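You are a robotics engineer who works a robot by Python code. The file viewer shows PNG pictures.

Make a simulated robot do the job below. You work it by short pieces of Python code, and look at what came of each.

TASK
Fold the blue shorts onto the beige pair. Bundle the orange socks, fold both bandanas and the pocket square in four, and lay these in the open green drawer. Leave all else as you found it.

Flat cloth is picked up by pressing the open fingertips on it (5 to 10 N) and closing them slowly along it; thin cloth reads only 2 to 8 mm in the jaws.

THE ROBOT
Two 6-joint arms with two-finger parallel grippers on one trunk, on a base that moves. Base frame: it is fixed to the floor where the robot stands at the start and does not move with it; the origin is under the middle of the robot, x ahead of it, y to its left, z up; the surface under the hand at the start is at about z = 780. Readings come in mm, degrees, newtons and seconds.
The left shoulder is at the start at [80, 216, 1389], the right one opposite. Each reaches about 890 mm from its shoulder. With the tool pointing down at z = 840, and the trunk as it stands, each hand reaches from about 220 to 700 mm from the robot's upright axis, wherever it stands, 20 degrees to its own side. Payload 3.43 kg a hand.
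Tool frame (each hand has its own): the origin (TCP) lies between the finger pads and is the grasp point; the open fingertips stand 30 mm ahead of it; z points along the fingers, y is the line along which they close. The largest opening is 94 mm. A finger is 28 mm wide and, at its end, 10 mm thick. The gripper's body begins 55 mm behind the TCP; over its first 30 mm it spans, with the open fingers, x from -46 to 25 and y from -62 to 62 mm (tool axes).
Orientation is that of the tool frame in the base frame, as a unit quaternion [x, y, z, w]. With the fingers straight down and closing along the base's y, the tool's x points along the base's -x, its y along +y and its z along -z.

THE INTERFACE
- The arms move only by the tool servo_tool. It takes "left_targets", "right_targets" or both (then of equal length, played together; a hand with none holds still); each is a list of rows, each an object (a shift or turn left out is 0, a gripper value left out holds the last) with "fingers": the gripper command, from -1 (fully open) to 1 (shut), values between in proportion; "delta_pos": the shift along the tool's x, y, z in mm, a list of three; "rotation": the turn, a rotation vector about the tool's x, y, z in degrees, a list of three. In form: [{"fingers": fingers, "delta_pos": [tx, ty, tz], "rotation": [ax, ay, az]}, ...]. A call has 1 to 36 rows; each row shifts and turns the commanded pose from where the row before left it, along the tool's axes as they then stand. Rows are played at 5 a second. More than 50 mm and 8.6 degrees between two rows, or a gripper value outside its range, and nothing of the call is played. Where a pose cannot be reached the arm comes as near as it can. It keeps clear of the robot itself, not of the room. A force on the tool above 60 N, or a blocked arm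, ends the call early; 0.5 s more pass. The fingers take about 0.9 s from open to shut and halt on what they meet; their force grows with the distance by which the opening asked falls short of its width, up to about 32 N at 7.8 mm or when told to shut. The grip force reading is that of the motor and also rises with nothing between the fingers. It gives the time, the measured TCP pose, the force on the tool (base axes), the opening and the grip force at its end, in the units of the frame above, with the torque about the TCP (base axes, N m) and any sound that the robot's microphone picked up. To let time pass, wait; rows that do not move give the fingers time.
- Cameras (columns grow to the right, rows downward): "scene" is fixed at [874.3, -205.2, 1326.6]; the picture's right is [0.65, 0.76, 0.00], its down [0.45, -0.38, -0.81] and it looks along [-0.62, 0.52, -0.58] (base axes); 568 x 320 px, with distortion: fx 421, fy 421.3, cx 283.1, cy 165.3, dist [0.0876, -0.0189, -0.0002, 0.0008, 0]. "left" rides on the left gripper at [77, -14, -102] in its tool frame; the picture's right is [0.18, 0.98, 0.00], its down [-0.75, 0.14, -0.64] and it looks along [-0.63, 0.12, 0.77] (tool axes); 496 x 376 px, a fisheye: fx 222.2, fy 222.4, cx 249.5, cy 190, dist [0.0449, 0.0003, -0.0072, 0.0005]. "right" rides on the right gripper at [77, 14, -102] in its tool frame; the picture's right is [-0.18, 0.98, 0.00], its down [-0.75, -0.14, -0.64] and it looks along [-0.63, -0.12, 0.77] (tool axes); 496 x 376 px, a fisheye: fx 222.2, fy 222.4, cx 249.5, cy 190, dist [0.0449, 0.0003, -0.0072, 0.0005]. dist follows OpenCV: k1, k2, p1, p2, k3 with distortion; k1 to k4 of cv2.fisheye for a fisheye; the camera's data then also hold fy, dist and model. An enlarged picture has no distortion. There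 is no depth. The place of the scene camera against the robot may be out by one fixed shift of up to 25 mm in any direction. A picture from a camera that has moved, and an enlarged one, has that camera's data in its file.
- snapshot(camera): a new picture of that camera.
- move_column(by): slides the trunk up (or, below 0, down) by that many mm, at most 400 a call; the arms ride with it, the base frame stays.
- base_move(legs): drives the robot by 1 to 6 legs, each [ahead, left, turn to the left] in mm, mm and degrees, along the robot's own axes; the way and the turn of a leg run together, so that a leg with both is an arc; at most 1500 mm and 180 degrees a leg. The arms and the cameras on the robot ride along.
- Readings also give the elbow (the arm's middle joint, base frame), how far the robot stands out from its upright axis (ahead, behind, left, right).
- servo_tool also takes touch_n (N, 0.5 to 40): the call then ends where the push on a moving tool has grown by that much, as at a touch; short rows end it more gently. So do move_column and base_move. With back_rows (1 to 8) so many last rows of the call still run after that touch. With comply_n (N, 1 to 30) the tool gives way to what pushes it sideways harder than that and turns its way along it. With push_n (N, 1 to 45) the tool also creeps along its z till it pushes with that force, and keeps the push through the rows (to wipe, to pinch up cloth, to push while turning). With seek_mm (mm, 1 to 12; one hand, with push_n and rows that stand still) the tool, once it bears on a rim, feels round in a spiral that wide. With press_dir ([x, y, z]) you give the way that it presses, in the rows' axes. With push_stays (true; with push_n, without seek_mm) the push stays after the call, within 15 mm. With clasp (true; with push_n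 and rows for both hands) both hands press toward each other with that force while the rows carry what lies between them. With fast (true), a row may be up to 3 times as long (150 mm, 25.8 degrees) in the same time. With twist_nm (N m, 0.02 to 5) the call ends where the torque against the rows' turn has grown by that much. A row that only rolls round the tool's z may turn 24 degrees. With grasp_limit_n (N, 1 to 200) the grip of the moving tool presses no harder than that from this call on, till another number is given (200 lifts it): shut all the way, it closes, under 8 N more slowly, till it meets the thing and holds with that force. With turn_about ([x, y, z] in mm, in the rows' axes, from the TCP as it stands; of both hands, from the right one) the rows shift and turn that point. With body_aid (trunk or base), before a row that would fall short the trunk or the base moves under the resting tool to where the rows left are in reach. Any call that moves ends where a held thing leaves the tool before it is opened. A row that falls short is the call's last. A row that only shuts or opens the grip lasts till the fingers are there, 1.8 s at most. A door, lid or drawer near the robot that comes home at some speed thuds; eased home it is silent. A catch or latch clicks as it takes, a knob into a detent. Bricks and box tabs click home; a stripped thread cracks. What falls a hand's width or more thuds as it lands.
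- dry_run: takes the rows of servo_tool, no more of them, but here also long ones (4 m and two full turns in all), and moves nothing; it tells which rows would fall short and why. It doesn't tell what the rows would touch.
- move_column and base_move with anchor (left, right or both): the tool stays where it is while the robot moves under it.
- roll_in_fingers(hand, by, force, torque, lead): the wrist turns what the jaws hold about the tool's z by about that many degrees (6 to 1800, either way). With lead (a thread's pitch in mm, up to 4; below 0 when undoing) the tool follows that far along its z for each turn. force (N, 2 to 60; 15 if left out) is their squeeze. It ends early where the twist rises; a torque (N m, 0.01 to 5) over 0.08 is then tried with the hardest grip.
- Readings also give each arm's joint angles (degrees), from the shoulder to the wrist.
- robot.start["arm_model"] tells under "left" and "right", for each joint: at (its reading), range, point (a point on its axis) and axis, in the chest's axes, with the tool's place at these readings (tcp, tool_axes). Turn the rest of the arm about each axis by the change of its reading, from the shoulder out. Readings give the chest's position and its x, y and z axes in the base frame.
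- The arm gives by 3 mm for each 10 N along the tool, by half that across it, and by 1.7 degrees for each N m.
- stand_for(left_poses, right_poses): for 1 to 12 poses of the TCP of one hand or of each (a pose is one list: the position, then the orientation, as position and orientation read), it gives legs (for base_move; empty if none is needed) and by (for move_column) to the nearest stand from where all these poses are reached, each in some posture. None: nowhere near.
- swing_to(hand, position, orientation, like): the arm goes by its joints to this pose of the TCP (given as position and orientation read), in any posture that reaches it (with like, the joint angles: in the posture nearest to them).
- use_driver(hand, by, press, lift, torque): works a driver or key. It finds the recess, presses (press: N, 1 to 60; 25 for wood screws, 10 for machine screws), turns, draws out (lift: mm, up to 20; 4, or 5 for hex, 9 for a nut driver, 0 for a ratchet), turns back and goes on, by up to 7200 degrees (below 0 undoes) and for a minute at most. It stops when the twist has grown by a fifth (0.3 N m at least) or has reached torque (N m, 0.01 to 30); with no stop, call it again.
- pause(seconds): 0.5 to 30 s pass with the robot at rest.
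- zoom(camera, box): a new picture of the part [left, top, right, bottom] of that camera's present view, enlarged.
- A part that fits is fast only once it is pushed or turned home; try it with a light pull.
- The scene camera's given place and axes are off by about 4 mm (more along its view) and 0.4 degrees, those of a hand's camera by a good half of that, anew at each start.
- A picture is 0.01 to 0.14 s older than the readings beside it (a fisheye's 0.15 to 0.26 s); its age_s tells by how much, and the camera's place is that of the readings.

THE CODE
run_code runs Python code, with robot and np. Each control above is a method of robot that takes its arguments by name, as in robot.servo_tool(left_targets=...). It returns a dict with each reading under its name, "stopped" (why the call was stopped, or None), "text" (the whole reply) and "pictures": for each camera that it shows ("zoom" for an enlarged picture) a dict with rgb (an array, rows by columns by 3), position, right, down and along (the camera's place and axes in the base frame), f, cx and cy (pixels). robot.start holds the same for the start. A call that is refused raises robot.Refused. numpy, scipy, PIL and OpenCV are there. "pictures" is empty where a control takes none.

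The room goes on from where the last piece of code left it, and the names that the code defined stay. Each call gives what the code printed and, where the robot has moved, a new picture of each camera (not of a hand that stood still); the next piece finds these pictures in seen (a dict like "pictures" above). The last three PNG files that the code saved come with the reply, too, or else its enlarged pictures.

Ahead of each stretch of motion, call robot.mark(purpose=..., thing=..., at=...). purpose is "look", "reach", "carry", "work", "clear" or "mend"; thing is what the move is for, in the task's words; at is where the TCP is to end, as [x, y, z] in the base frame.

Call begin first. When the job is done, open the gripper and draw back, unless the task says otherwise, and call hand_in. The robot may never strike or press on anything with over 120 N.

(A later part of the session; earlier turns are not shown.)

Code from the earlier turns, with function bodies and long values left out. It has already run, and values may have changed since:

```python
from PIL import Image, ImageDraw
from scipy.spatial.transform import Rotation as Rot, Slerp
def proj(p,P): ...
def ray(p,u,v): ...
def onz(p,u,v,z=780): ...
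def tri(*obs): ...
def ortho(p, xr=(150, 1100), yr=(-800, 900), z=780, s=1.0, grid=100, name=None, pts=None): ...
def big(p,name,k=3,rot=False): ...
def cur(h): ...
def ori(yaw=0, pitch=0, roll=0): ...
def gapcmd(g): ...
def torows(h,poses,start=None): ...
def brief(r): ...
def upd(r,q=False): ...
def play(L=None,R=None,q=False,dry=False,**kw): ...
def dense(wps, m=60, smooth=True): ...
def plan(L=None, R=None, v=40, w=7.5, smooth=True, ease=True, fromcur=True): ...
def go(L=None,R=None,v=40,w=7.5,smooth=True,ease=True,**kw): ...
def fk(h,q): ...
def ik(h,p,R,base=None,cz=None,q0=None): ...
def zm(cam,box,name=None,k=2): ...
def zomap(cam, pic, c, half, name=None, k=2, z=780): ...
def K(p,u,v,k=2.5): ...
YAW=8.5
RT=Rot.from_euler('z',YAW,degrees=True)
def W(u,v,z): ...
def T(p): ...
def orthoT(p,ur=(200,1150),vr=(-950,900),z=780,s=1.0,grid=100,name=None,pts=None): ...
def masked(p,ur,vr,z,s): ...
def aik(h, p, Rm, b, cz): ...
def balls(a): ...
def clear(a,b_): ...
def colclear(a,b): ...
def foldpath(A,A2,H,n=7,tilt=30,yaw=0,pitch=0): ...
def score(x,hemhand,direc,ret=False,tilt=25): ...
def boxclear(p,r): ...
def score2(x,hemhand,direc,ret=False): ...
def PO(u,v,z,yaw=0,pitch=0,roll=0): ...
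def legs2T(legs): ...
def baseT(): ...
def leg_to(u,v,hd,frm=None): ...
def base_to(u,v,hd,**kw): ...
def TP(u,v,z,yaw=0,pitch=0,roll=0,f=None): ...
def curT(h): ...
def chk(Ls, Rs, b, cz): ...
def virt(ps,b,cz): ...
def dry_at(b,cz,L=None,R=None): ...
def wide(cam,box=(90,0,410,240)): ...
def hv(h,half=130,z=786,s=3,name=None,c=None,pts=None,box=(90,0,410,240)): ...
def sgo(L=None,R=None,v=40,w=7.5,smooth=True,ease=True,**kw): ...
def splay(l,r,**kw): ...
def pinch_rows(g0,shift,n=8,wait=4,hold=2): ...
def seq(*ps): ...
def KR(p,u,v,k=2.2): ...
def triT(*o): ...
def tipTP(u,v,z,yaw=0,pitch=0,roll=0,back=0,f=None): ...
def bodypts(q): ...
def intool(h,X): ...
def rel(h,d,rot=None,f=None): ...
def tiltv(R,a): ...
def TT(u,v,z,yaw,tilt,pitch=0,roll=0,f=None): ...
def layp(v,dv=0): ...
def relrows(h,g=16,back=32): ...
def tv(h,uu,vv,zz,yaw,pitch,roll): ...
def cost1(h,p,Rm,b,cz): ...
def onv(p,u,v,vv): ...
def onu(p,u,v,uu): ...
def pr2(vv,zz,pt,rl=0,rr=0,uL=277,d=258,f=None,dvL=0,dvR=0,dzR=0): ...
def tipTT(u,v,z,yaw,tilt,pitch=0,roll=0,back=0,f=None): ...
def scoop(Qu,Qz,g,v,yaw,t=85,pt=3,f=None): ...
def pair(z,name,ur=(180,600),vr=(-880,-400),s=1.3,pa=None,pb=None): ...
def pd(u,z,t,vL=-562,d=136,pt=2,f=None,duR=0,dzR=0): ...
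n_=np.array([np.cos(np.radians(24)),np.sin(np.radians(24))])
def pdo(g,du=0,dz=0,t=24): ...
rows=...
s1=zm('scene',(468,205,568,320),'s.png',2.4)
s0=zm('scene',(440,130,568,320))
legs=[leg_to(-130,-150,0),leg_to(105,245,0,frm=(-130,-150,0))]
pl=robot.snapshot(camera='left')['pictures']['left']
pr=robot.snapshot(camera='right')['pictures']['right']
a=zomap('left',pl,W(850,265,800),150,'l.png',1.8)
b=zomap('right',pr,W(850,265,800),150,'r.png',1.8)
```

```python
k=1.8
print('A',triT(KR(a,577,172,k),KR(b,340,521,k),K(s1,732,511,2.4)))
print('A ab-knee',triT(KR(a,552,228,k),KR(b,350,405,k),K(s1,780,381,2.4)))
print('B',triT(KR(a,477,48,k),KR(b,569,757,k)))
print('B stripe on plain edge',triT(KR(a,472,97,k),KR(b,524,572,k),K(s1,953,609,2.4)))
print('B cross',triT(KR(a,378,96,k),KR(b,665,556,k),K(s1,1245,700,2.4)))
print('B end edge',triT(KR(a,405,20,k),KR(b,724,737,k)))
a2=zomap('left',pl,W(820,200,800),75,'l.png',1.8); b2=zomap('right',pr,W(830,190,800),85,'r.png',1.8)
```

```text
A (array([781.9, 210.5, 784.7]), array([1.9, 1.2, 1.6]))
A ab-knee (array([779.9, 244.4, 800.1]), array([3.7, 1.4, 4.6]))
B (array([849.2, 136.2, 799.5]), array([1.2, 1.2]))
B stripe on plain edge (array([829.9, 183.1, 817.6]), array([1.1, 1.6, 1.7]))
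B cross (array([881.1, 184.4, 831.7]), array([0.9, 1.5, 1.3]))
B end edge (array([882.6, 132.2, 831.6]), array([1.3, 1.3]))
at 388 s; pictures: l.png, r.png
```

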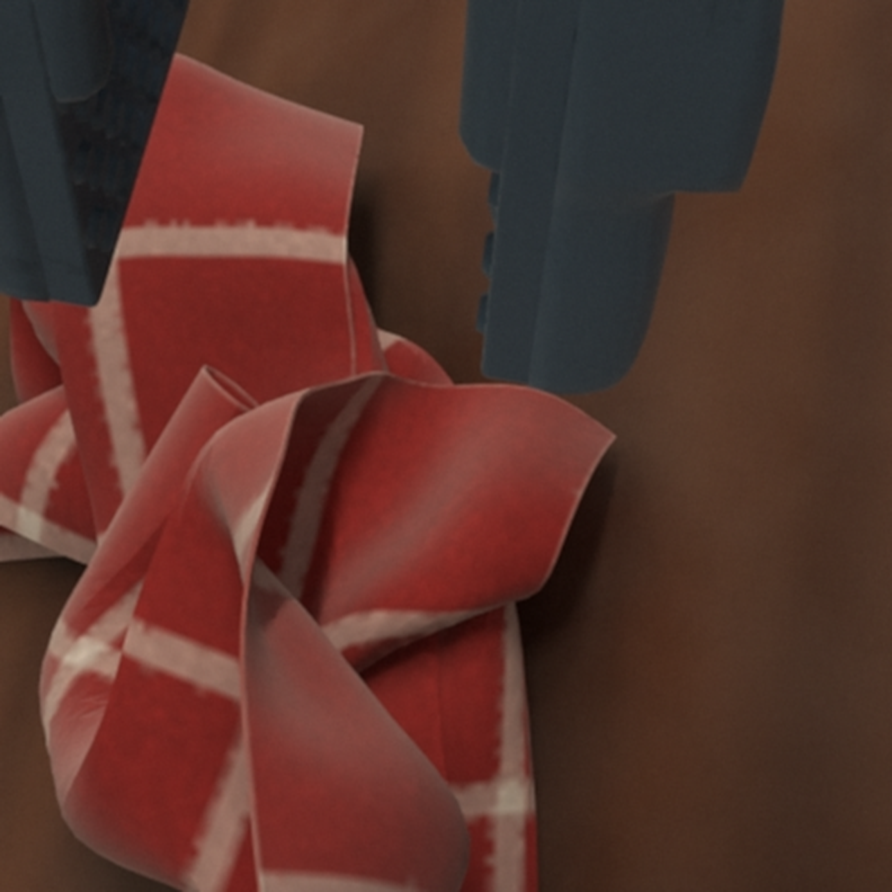

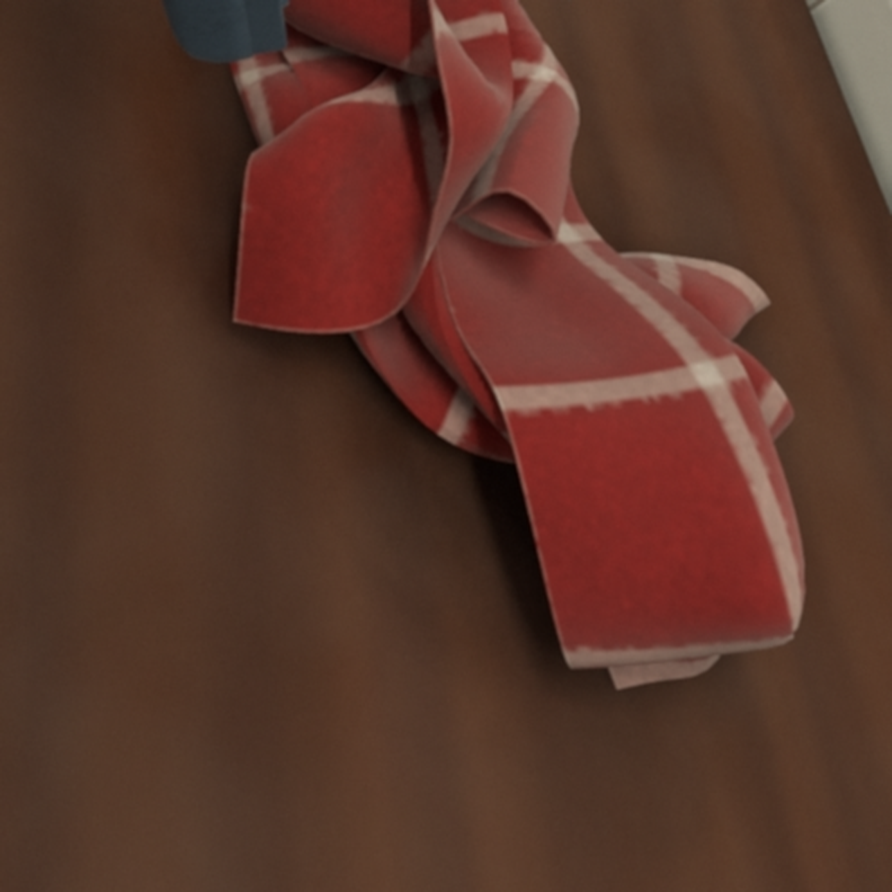

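```python
def match(p1,pts,p2,poly,k1,k2,r1=True,r2=True):
    poly=np.array(poly,float); t=np.linspace(0,len(poly)-1,300); P=np.c_[np.interp(t,range(len(poly)),poly[:,0]),np.interp(t,range(len(poly)),poly[:,1])]
    for q in pts:
        o1=(KR if r1 else K)(p1,*q,k1); best=min(((np.max(res),X) for X,res in (triT(o1,(KR if r2 else K)(p2,*x,k2)) for x in P[::2])),key=lambda z:z[0])
        print(q,best[1],round(float(best[0]),1))
print('AC'); match(b2,[(234,321),(280,328),(320,332),(355,329),(402,308),(430,250)],a2,[(615,436),(570,403),(520,386),(440,385),(380,374),(300,392),(280,470)],1.8,1.8)
print('AC scene'); match(a2,[(570,403),(520,386),(440,385)],s1,[(732,511),(790,528),(850,548),(885,548),(915,525),(935,460)],1.8,2.4,True,False)
print('AB'); match(a2,[(590,485),(570,540),(545,588),(520,600)],s1,[(732,511),(750,450),(765,400),(780,381),(830,376),(865,370)],1.8,2.4,True,False)
print('B edge'); match(b2,[(568,664),(548,590),(528,510),(510,440),(496,388)],a2,[(362,126),(355,180),(347,240),(350,300),(353,372)],1.8,1.8)
print('B end'); match(a2,[(300,110),(240,85),(180,55)],b2,[(568,664),(650,660),(720,652),(795,636),(803,560)],1.8,1.8)
print('bottom layer',[T(onz(*KR(b2,*px,1.8),783)) for px in [(272,140),(352,335),(400,400),(450,440),(510,460),(615,686),(715,660)]])
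```

```text
AC
(234, 321) [781.1 211.  787.6] 1.5
(280, 328) [788.4 207.5 792.8] 0.1
(320, 332) [796.4 205.2 797.3] 0.1
(355, 329) [804.4 205.2 800.2] 0.1
(402, 308) [813.3 207.6 807.3] 0.1
(430, 250) [812.8 214.7 823.2] 0.0
AC scene
(570, 403) [791.2 205.2 791.4] 0.0
(520, 386) [799.8 203.2 795.8] 0.1
(440, 385) [813.2 205.8 803. ] 0.0
AB
(590, 485) [776.8 229.2 804.3] 0.0
(570, 540) [779.7 238.9 803.6] 0.0
(545, 588) [784.2 246.4 801.7] 0.0
(520, 600) [787.9 249.2 803.3] 0.0
B edge
(568, 664) [870.8 141.1 770.2] 0.0
(548, 590) [862.  154.7 779.3] 0.0
(528, 510) [849.9 168.1 793.2] 0.0
(510, 440) [839.6 179.7 804.8] 0.0
(496, 388) [832.4 188.3 812.7] 0.0
B end
(300, 110) [862.8 134.8 807.1] 0.0
(240, 85) [872.9 133.2 817.5] 0.0
(180, 55) [881.2 132.5 830.3] 0.0
bottom layer [array([797.3, 259.5, 783. ]), array([814.2, 210.3, 783. ]), array([825.5, 195.4, 783. ]), array([838.3, 186.5, 783. ]), array([855.3, 181.9, 783. ]), array([873. , 134.1, 783. ]), array([905.5, 137.2, 783. ])]
at 388 s; pictures: none, as the robot has not moved
```

```python
r=base_to(112,100,0)
robot.mark(purpose='reach',thing='red bandana',at=[float(x) for x in W(785,216,817)])
L=[tipTP(775,215,900,-130,-15,0,f=gapcmd(56)),tipTP(789,220,835,-141,-14,0)]
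R=[tipTT(700,0,970,100,40,f=gapcmd(44)),tipTT(715,-10,940,108,48)]
chk(L+[tipTP(791,221,788,-141,-14,0)],R+R[-1:],baseT(),1410)
r=sgo(L,R,v=30)
a=zm('left',(170,40,340,210),'l.png',1.5)
s1=zm('scene',(468,205,568,320),'s.png',1.6)
```

```text
t=390.0 stopped=None
 left: p=[651.3, 259.1, 1022.0] q=[0.631, 0.726, 0.197, 0.192] F=[1.5, -0.2, -0.6] gap=26.2 gf=0.1 j=[-20.6, 12.5, 0.0, 108.6, -8.9, -90.1, -72.3]
 right: p=[671.7, 122.0, 1021.6] q=[0.732, -0.622, 0.167, -0.222] F=[1.8, -0.8, 1.1] gap=26.2 gf=0.0 j=[-19.6, 12.0, 0.0, 109.1, -8.2, -89.7, -73.6]
 base=[94.2, 112.5, 8.3] chest=[98.9, 111.1, 1409.9]
baseT [109.8  97.3  -0.2]
L [770.  209.1 929. ] [-15.  42.  52.  88.] vio 0 R [680.7   0.  993. ] [ 18.  12. 103.  76.] vio 0 arm-arm 83 col 71 box 286
L [783.4 215.4 864.1] [-13.  46.  33.  71.] vio 0 R [692.7 -10.  960.1] [17.  8. 97. 59.] vio 0 arm-arm 101 col 66 box 278
L [785.4 216.4 817.1] [-13.  52.  13.  57.] vio 21 R [692.7 -10.  960.1] [17.  8. 97. 59.] vio 0 arm-arm 95 col 66 box 278
t=392.5 stopped=None
 left: p=[742.9, 330.1, 864.3] q=[0.908, 0.4, 0.112, -0.049] F=[2.4, -1.3, 0.0] gap=56.2 gf=0.0 j=[-12.8, 39.1, 0.0, 41.4, -11.6, -72.0, -125.2]
 right: p=[686.4, 93.7, 960.2] q=[0.777, -0.479, 0.313, -0.262] F=[2.3, 0.9, 0.7] gap=44.3 gf=0.0 j=[-17.9, 1.7, 0.0, 103.6, -15.4, -59.5, -88.2]
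 base=[94.1, 112.8, 8.3] chest=[98.4, 112.4, 1409.9]
 left joints allow a turn about the tool's z of: [40.0, -290.0] | right joints allow a turn about the tool's z of: [260.0, -80.0]
at 392 s; pictures: scene, right, left, l.png, s.png
```

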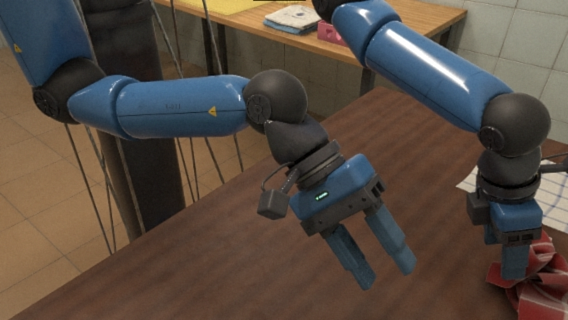

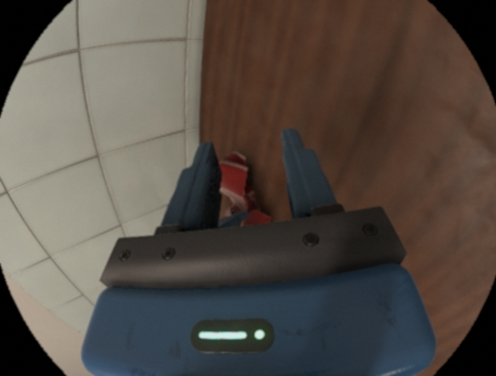

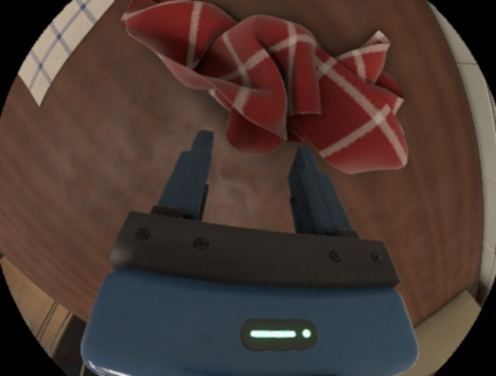

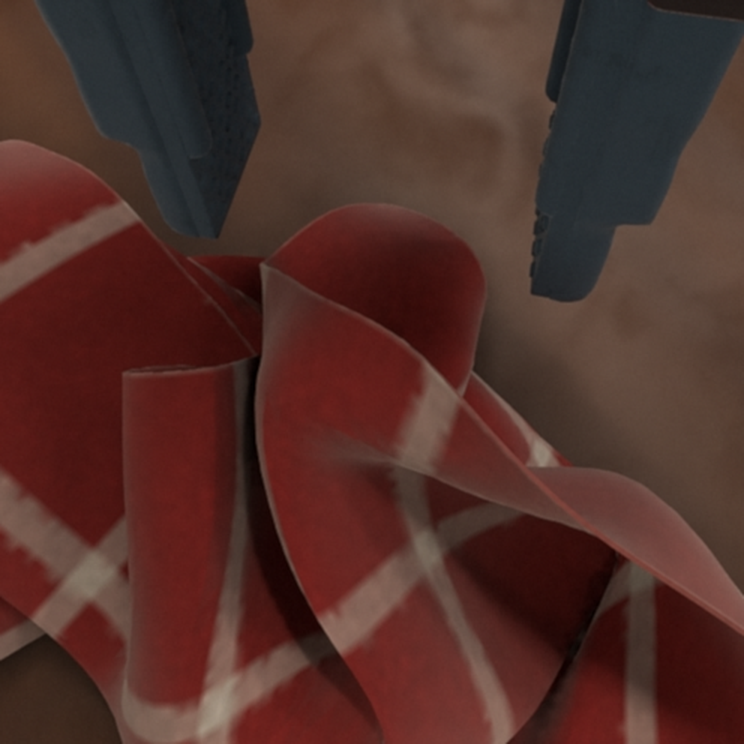

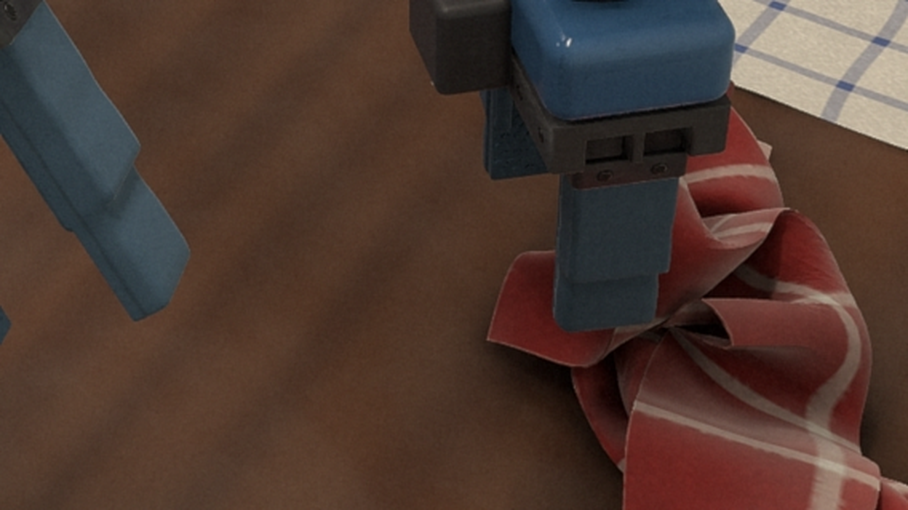

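```python
from PIL import ImageDraw
def showf(pic,pose,g,name,k=1.5,rot=True):
    p,R=pose[:2]; im=Image.fromarray(pic['rgb']).resize((int(pic['rgb'].shape[1]*k),int(pic['rgb'].shape[0]*k)),Image.LANCZOS); d=ImageDraw.Draw(im)
    for s in(-1,1):
        pts=[p+R.apply([x,s*y,30]) for x,y in[(-14,g/2),(14,g/2),(14,g/2+10),(-14,g/2+10),(-14,g/2)]]
        uv,_=proj(pic,np.array(pts)); d.line([tuple((q+.5)*k) for q in uv],fill=(0,255,0),width=2)
    (im.rotate(180) if rot else im).save(name)
gA=tipTP(791,221,789,-141,-18,0)
l,_=plan([gA],None,15,8); play(l,None,dry=True)
showf(a,gA,56,'l.png'); showf(b2,gA,56,'r.png',1.5)
```

```text
every row is in reach
at 392 s; pictures: scene, l.png, r.png
```

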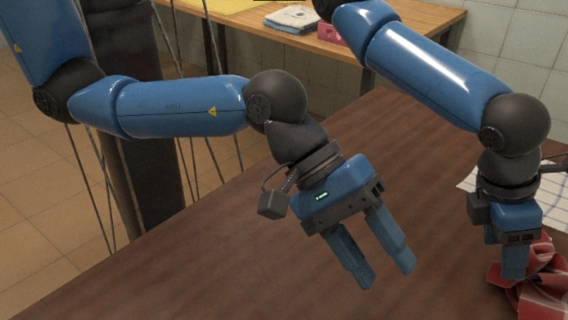

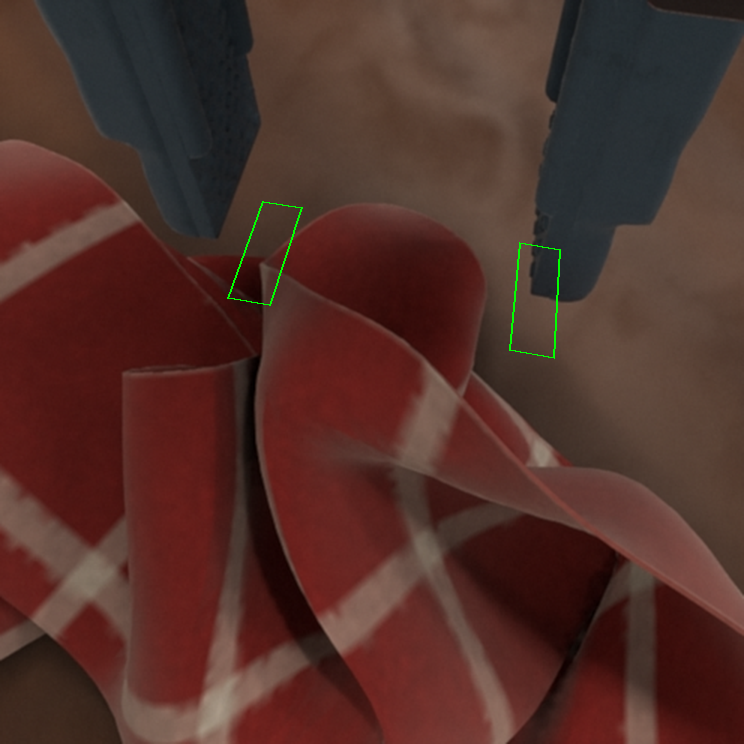

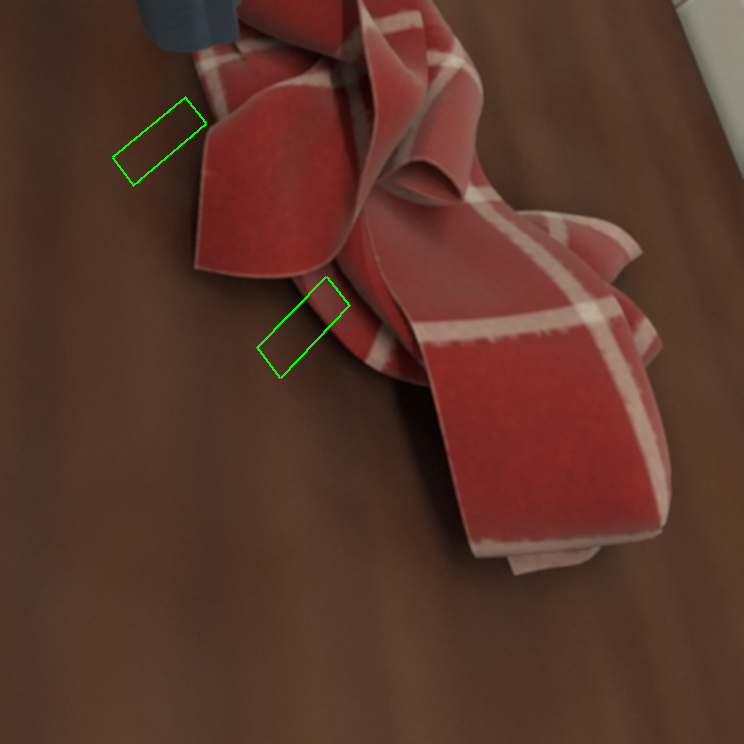

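```python
gA=tipTP(789.5,219,789.5,-141,-18,0)
r=sgo([gA],None,v=14,q=True)
a0=zm('left',(190,70,320,200),'l0.png',1.2)
r=splay([gA[:2]+(gapcmd(g),) for g in (44,32,20,10)]+[gA[:2]+(1.0,)]*3,None)
a=zm('left',(190,70,320,200),'l.png',1.3)
s1=zm('scene',(468,205,568,320),'s.png',1.6)
```

```text
t=406.1 stopped=None
 left: p=[742.0, 326.4, 817.7] q=[0.904, 0.398, 0.141, -0.065] F=[3.1, -0.7, 0.9] gap=2.7 gf=8.6 j=[-14.3, 46.7, 0.0, 16.9, -17.9, -54.3, -117.2]
 right: p=[686.5, 93.8, 960.2] q=[0.777, -0.479, 0.312, -0.263] F=[2.4, 0.5, 0.5] gap=44.3 gf=0.2 j=[-17.9, 1.7, 0.0, 103.7, -15.4, -59.6, -88.2]
 base=[94.2, 112.8, 8.3] chest=[98.7, 112.5, 1409.3]
 left joints allow a turn about the tool's z of: [50.0, -290.0]
at 406 s; pictures: scene, left, l0.png, l.png, s.png
```

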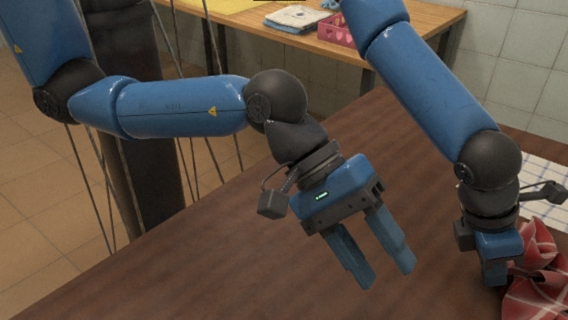

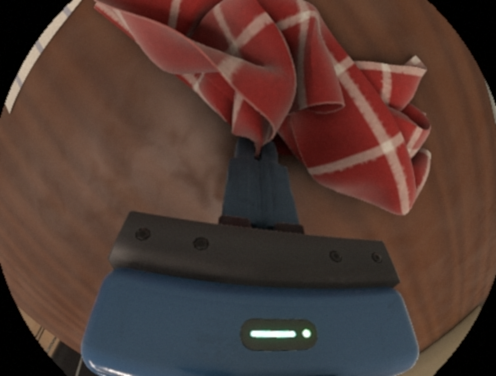

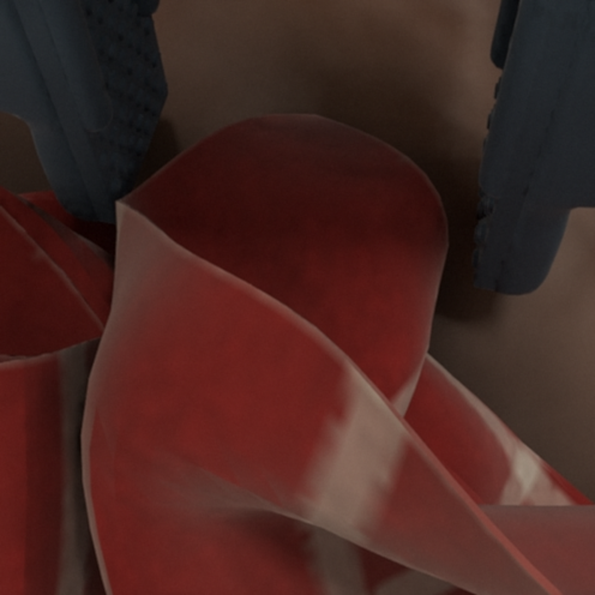

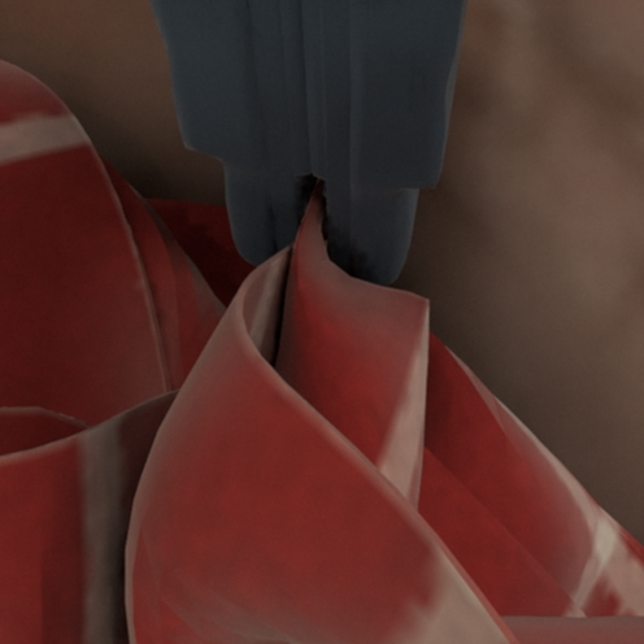

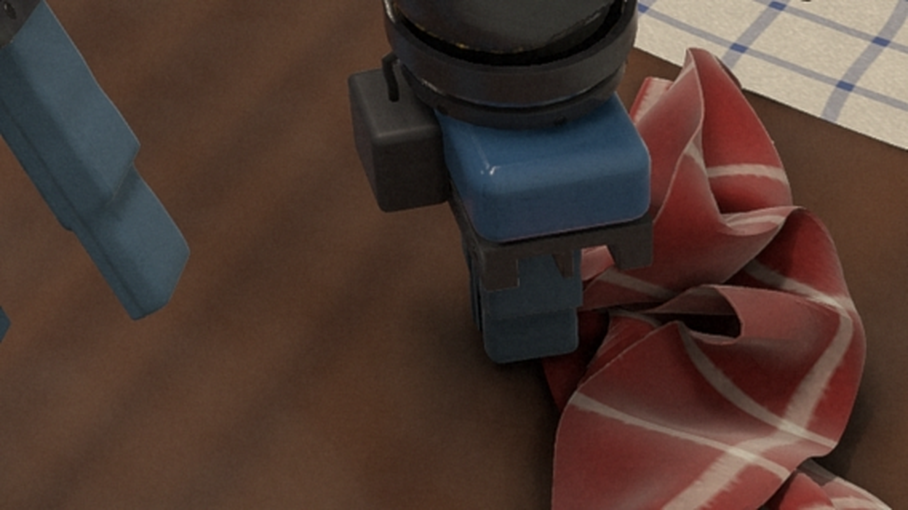

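```python
robot.mark(purpose='work',thing='red bandana',at=[float(x) for x in W(775,300,915)])
L=[tipTP(785,228,830,-128,-14,0,f=1.0),tipTP(778,300,880,-55,0,12)]
R=[tipTT(735,20,920,108,48),tipTT(775,90,870,110,50)]
chk(L,R,baseT(),1410)
r=sgo(L,R,v=22,w=7)
pl=robot.snapshot(camera='left')['pictures']['left']; pr=robot.snapshot(camera='right')['pictures']['right']
a=zomap('left',pl,W(830,240,810),130,'l.png',1.6); b=zomap('right',pr,W(850,170,805),70,'r.png',1.6)
s1=zm('scene',(448,185,568,320),'s.png',1.8)
```

```text
L [780.5 222.3 859.1] [-13.  49.  27.  70.] vio 2 R [712.7  20.  940.1] [21. 12. 89. 56.] vio 0 arm-arm 76 col 69 box 290
L [772.9 296.4 909.3] [-4. 39. 54. 84.] vio 0 R [752.   90.  889.3] [27. 23. 64. 45.] vio 0 arm-arm 76 col 76 box 332
t=409.5 stopped=None
 left: p=[720.6, 407.2, 909.2] q=[0.392, 0.914, 0.096, 0.04] F=[4.1, -0.9, 0.1] gap=2.4 gf=8.4 j=[-4.1, 32.4, 0.0, 61.8, -7.6, -85.0, -50.7]
 right: p=[730.2, 199.6, 889.7] q=[0.779, -0.465, 0.326, -0.266] F=[2.9, 0.7, 1.5] gap=44.3 gf=0.0 j=[-27.7, 16.3, 0.0, 71.5, -29.9, -45.4, -69.4]
 base=[94.2, 112.8, 8.3] chest=[98.6, 112.2, 1409.3]
 left joints allow a turn about the tool's z of: [120.0, -220.0] | right joints allow a turn about the tool's z of: [240.0, -100.0]
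at 410 s; pictures: scene, right, left, l.png, r.png, s.png
```

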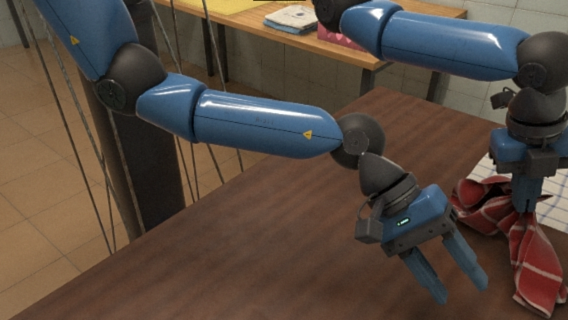

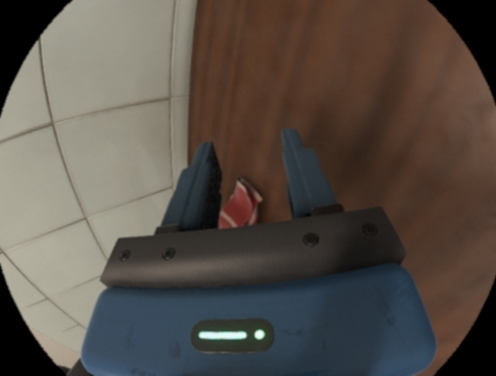

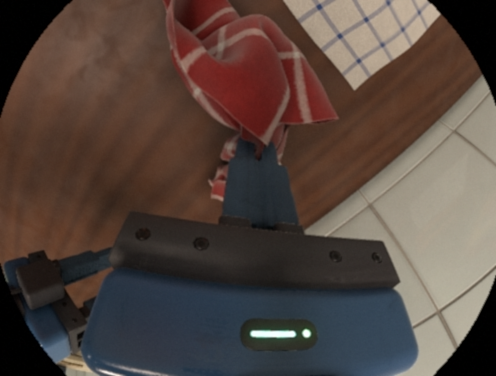

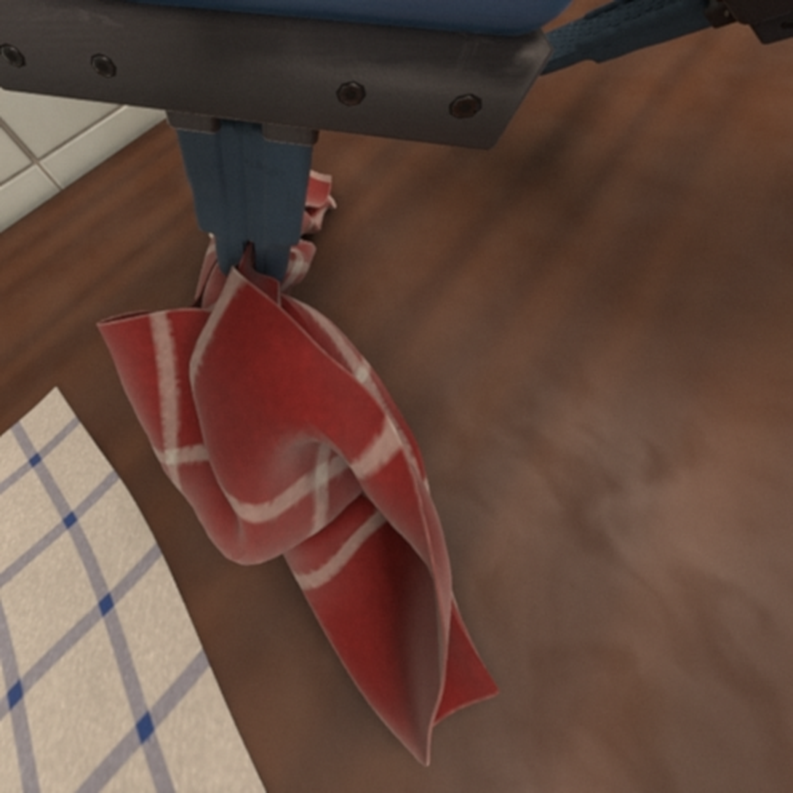

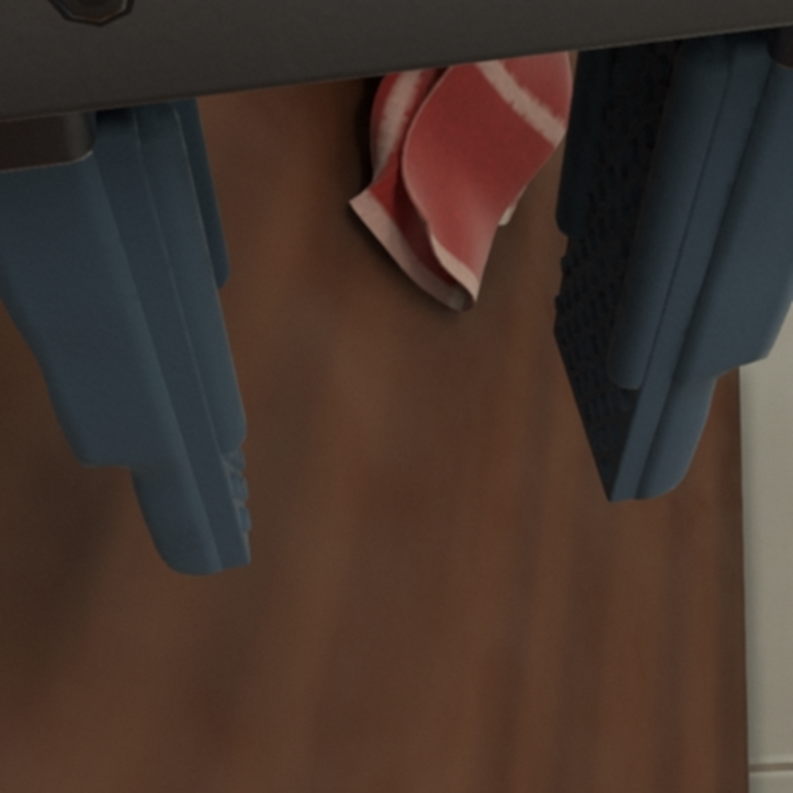

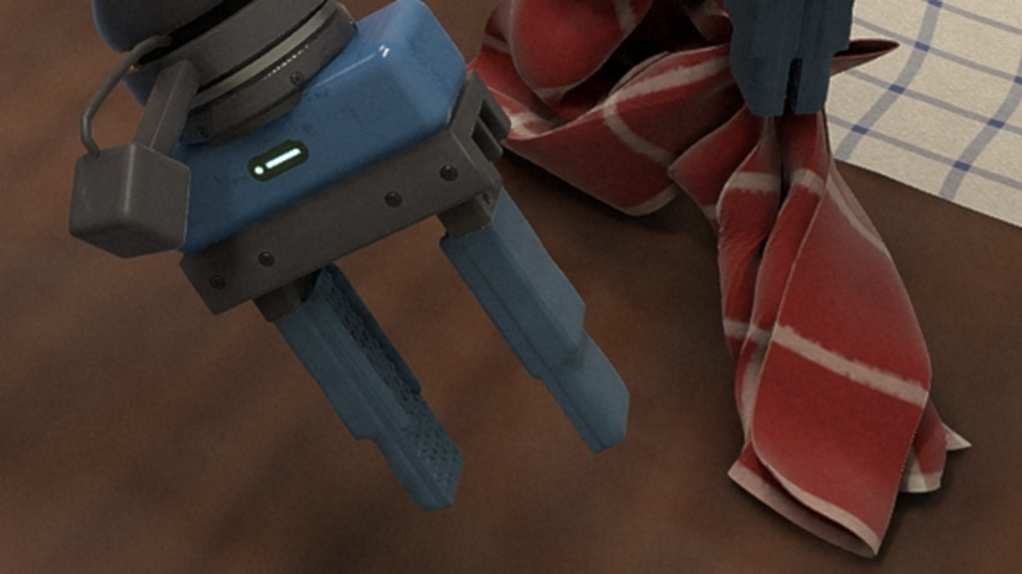

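```python
b=zm('right',(205,165,280,240),'r.png',1.6)
s2=zm('scene',(500,215,568,320),'s.png',2.6)
a=zm('left',(195,130,295,230),'l.png',1.4)
print(s2['rgb'].shape)
```

```text
(319, 568, 3)
at 410 s; pictures: r.png, s.png, l.png
```

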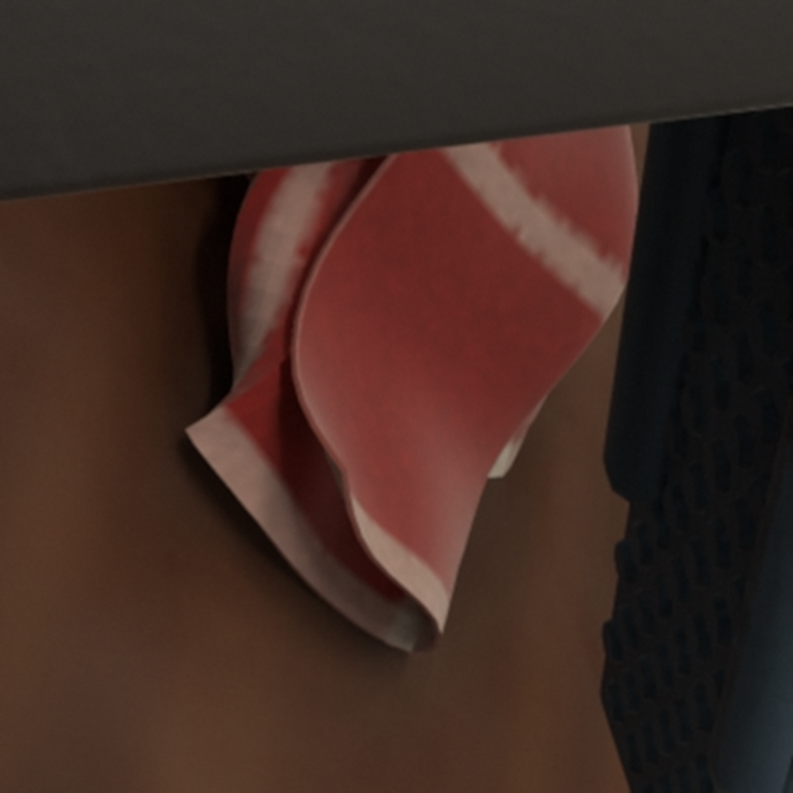

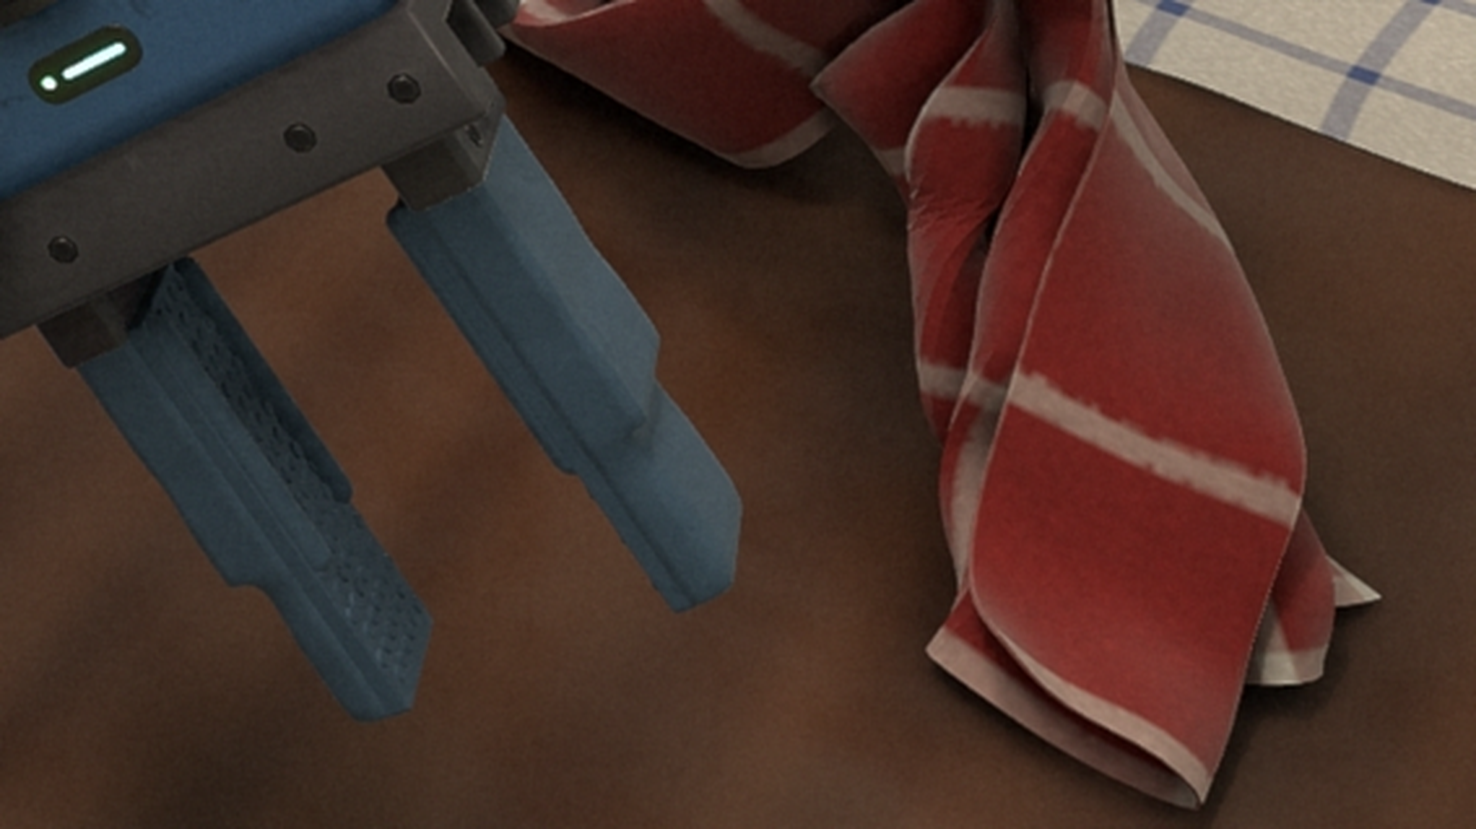

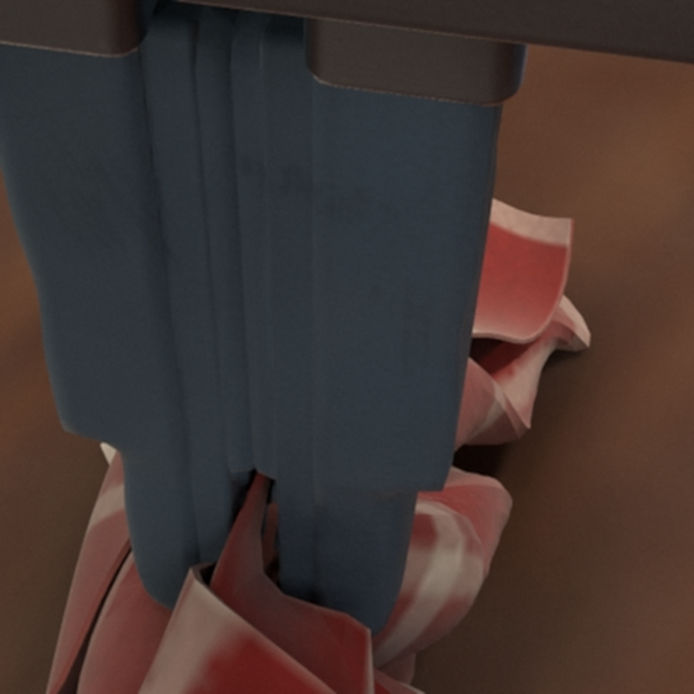

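```python
print('B',triT(KR(b,349,492,1.6),K(s2,995,632,2.6),KR(a,572,219,1.4)), triT(KR(b,349,492,1.6),KR(a,572,219,1.4)))
print('under tip',triT(KR(b,186,429,1.6),K(s2,926,651,2.6),KR(a,590,343,1.4)))
print('fold',triT(KR(b,443,630,1.6),K(s2,1205,795,2.6)))
print('stripe far',triT(KR(b,615,300,1.6),K(s2,1297,512,2.6)))
print('plain edge'); match(b,[(330,455),(300,390),(297,330),(325,245),(385,160)],s2,[(995,632),(975,595),(972,530),(990,440),(1015,370),(1050,260)],1.6,2.6,True,False)
match(a,[(565,280),(545,325),(510,342)],b,[(349,492),(330,455),(300,390),(297,330),(325,245),(385,160)],1.4,1.6)
```

```text
B (array([830.7, 200.2, 803.6]), array([0.5, 1.5, 1.3])) (array([831.9, 200.4, 803.2]), array([0.4, 0.4]))
under tip (array([820.7, 209.8, 782.7]), array([1.8, 1.5, 1.8]))
fold (array([869.6, 209.2, 785.3]), array([2.3, 2.3]))
stripe far (array([862.7, 254.6, 815.9]), array([1.2, 1.2]))
plain edge
(330, 455) [826.8 202.9 803.3] 0.0
(300, 390) [822.8 212.8 799.5] 0.0
(297, 330) [819.9 221.  799.6] 0.0
(325, 245) [816.4 230.8 805.2] 0.1
(385, 160) [813.7 238.  816.1] 0.1
(565, 280) [826.2 210.3 799.5] 0.0
(545, 325) [823.8 219.  796.9] 0.0
(510, 342) [829.7 222.7 791.3] 0.0
at 410 s; pictures: none, as the robot has not moved
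```

```python
def scoopA(Q,az,t,g,side=1,f=None,pt=0):
    # Q: inner face of the lower fingertip; az: azimuth the fingers point to; side=+1 camera on the right, -1 on the left
    R=ori(YAW+az+90*side,0,-t*side)*Rot.from_euler('y',pt,degrees=True); y=R.apply([0,1,0]); n=y if y[2]>0 else -y
    tip=W(*Q)+n*g/2; return (tip-30*R.apply([0,0,1]),R,gapcmd(g) if f is None else f)
d45=np.array([.707,.707,0]); QB=np.array([840,215,793.5])
robot.mark(purpose='reach',thing='red bandana',at=[float(x) for x in scoopA(QB,45,60,30)[0]])
R=[scoopA(QB-60*d45+[0,0,22],40,56,30),scoopA(QB-32*d45,45,60,30)]
l,r_=plan(None,R+[scoopA(QB,45,60,30)],20,7); play(None,r_,dry=True)
r=sgo(None,R,v=22)
b=zm('right',(190,80,320,210),'r.png',1.5); showf(b,scoopA(QB,45,60,30),30,'r2.png')
s2=zm('scene',(480,215,568,320),'s.png',2)
```

```text
right hand would fall short: row 7, 8, 9, 10 (row 7: joint 6 at its end (1 is at the shoulder); short by 10.0 mm and 2.0 degrees; the last pose is in reach with the trunk moved by -200.0 mm; with body_aid the robot looks for a place from which the rows are in reach)
Traceback (most recent call last):
  File "code148", line 10, in <module>
    r=sgo(None,R,v=22)
  File "code25", line 3, in sgo
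    l,r=plan(L,R,v,w,smooth,ease); return splay(l,r,**kw)
                                          ~~~~~^^^^^^^^^^
  File "code25", line 11, in splay
    if 'every row is in reach' not in t: raise RuntimeError(t)
                                         ^^^^^^^^^^^^^^^^^^^^^
RuntimeError: right hand would fall short: row 7, 8 (row 7: joint 6 at its end (1 is at the shoulder); short by 15.0 mm and 2.0 degrees; the last pose is in reach with the trunk moved by -150.0 mm; with body_aid the robot looks for a place from which the rows are in reach)
at 410 s; pictures: scene
```

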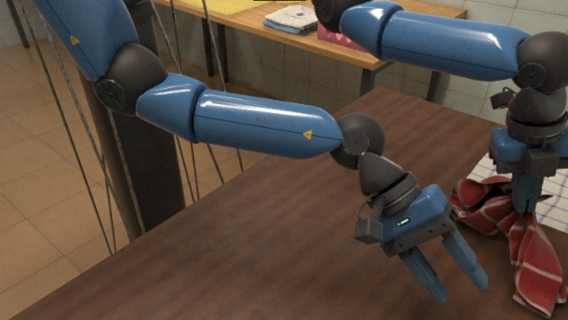

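```python
for az,t,cz in [(45,60,1410),(35,60,1410),(30,56,1410),(45,60,1330),(45,60,1250),(60,60,1250)]:
    d=np.array([np.cos(np.radians(az)),np.sin(np.radians(az)),0])
    R=[scoopA(QB-60*d+[0,0,22],az-5,t-4,30),scoopA(QB-32*d,az,t,30),scoopA(QB,az,t,30)]
    A_=aik('right',RT.inv().apply(R[-1][0]),(RT.inv()*R[-1][1]).as_matrix(),baseT(),cz)
    print(az,t,cz,np.round(A_['j']),round(A_['vio']),round(np.linalg.norm(A_['W']-A_['S'])),end=' ')
    dry_at(baseT(),cz,None,R)
```

```text
45 60 1410 [21. 46. 13. 21.] 61 733 right hand would fall short: row 2, 3 (row 2: joint 6 at its end (1 is at the shoulder); short by 26.0 mm and 4.0 degrees; the last pose is in reach with the trunk moved by -200.0 mm; with body_aid the robot looks for a place from which the rows are in reach)
35 60 1410 [24. 45. 13.  9.] 53 725 right hand would fall short: row 2, 3 (row 2: the arm is stretched; short by 20.0 mm and 4.0 degrees; the last pose is in reach with the trunk moved by -150.0 mm; with body_aid the robot looks for a place from which the rows are in reach)
30 56 1410 [26. 46. 13.  4.] 50 722 right hand would fall short: row 2, 3 (row 2: the arm is stretched; short by 12.0 mm and 2.0 degrees; the last pose is in reach with the trunk moved by -150.0 mm; with body_aid the robot looks for a place from which the rows are in reach)
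45 60 1330 [21. 49. 15. 22.] 10 682 every row is in reach
45 60 1250 [21. 39. 49. 37.] 0 638 every row is in reach
60 60 1250 [17. 47. 36. 47.] 0 662 every row is in reach
at 410 s; pictures: scene
```

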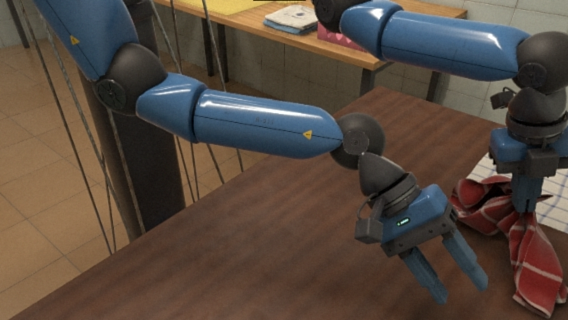

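```python
r=upd(robot.move_column(by=-150,anchor='both'),q=True); print(curT('left'),curT('right'),r['chest position'])
az=55; dB=np.array([np.cos(np.radians(az)),np.sin(np.radians(az)),0]); QB=np.array([838.5,215.5,793.5])
R=[scoopA(QB-62*dB+[0,0,22],az-8,56,30),scoopA(QB-32*dB,az,60,30)]
r=sgo(None,R,v=22)
b=zm('right',(190,80,320,210),'r.png',1.5); showf(b,scoopA(QB,az,60,30),30,'r2.png')
s2=zm('scene',(480,215,568,320),'s.png',2)
```

```text
[773.2 296.6 909.8] [752.3  89.8 890.7] [98.8, 112.6, 1262.3]
t=414.4 stopped=None
 left: p=[720.9, 407.3, 909.2] q=[0.393, 0.914, 0.097, 0.042] F=[2.6, -0.8, -0.4] gap=2.4 gf=8.3 j=[-4.1, 36.8, 0.0, 81.1, -8.0, -108.3, -53.9]
 right: p=[775.1, 292.1, 820.3] q=[0.843, -0.198, 0.116, -0.487] F=[2.6, 0.0, 0.2] gap=30.2 gf=0.0 j=[-16.2, 31.1, 0.0, 56.8, 49.0, -46.2, -150.5]
 base=[94.2, 112.8, 8.3] chest=[98.8, 112.3, 1262.3]
 right joints allow a turn about the tool's z of: [320.0, -20.0]
at 414 s; pictures: scene, right, r.png, r2.png, s.png
```

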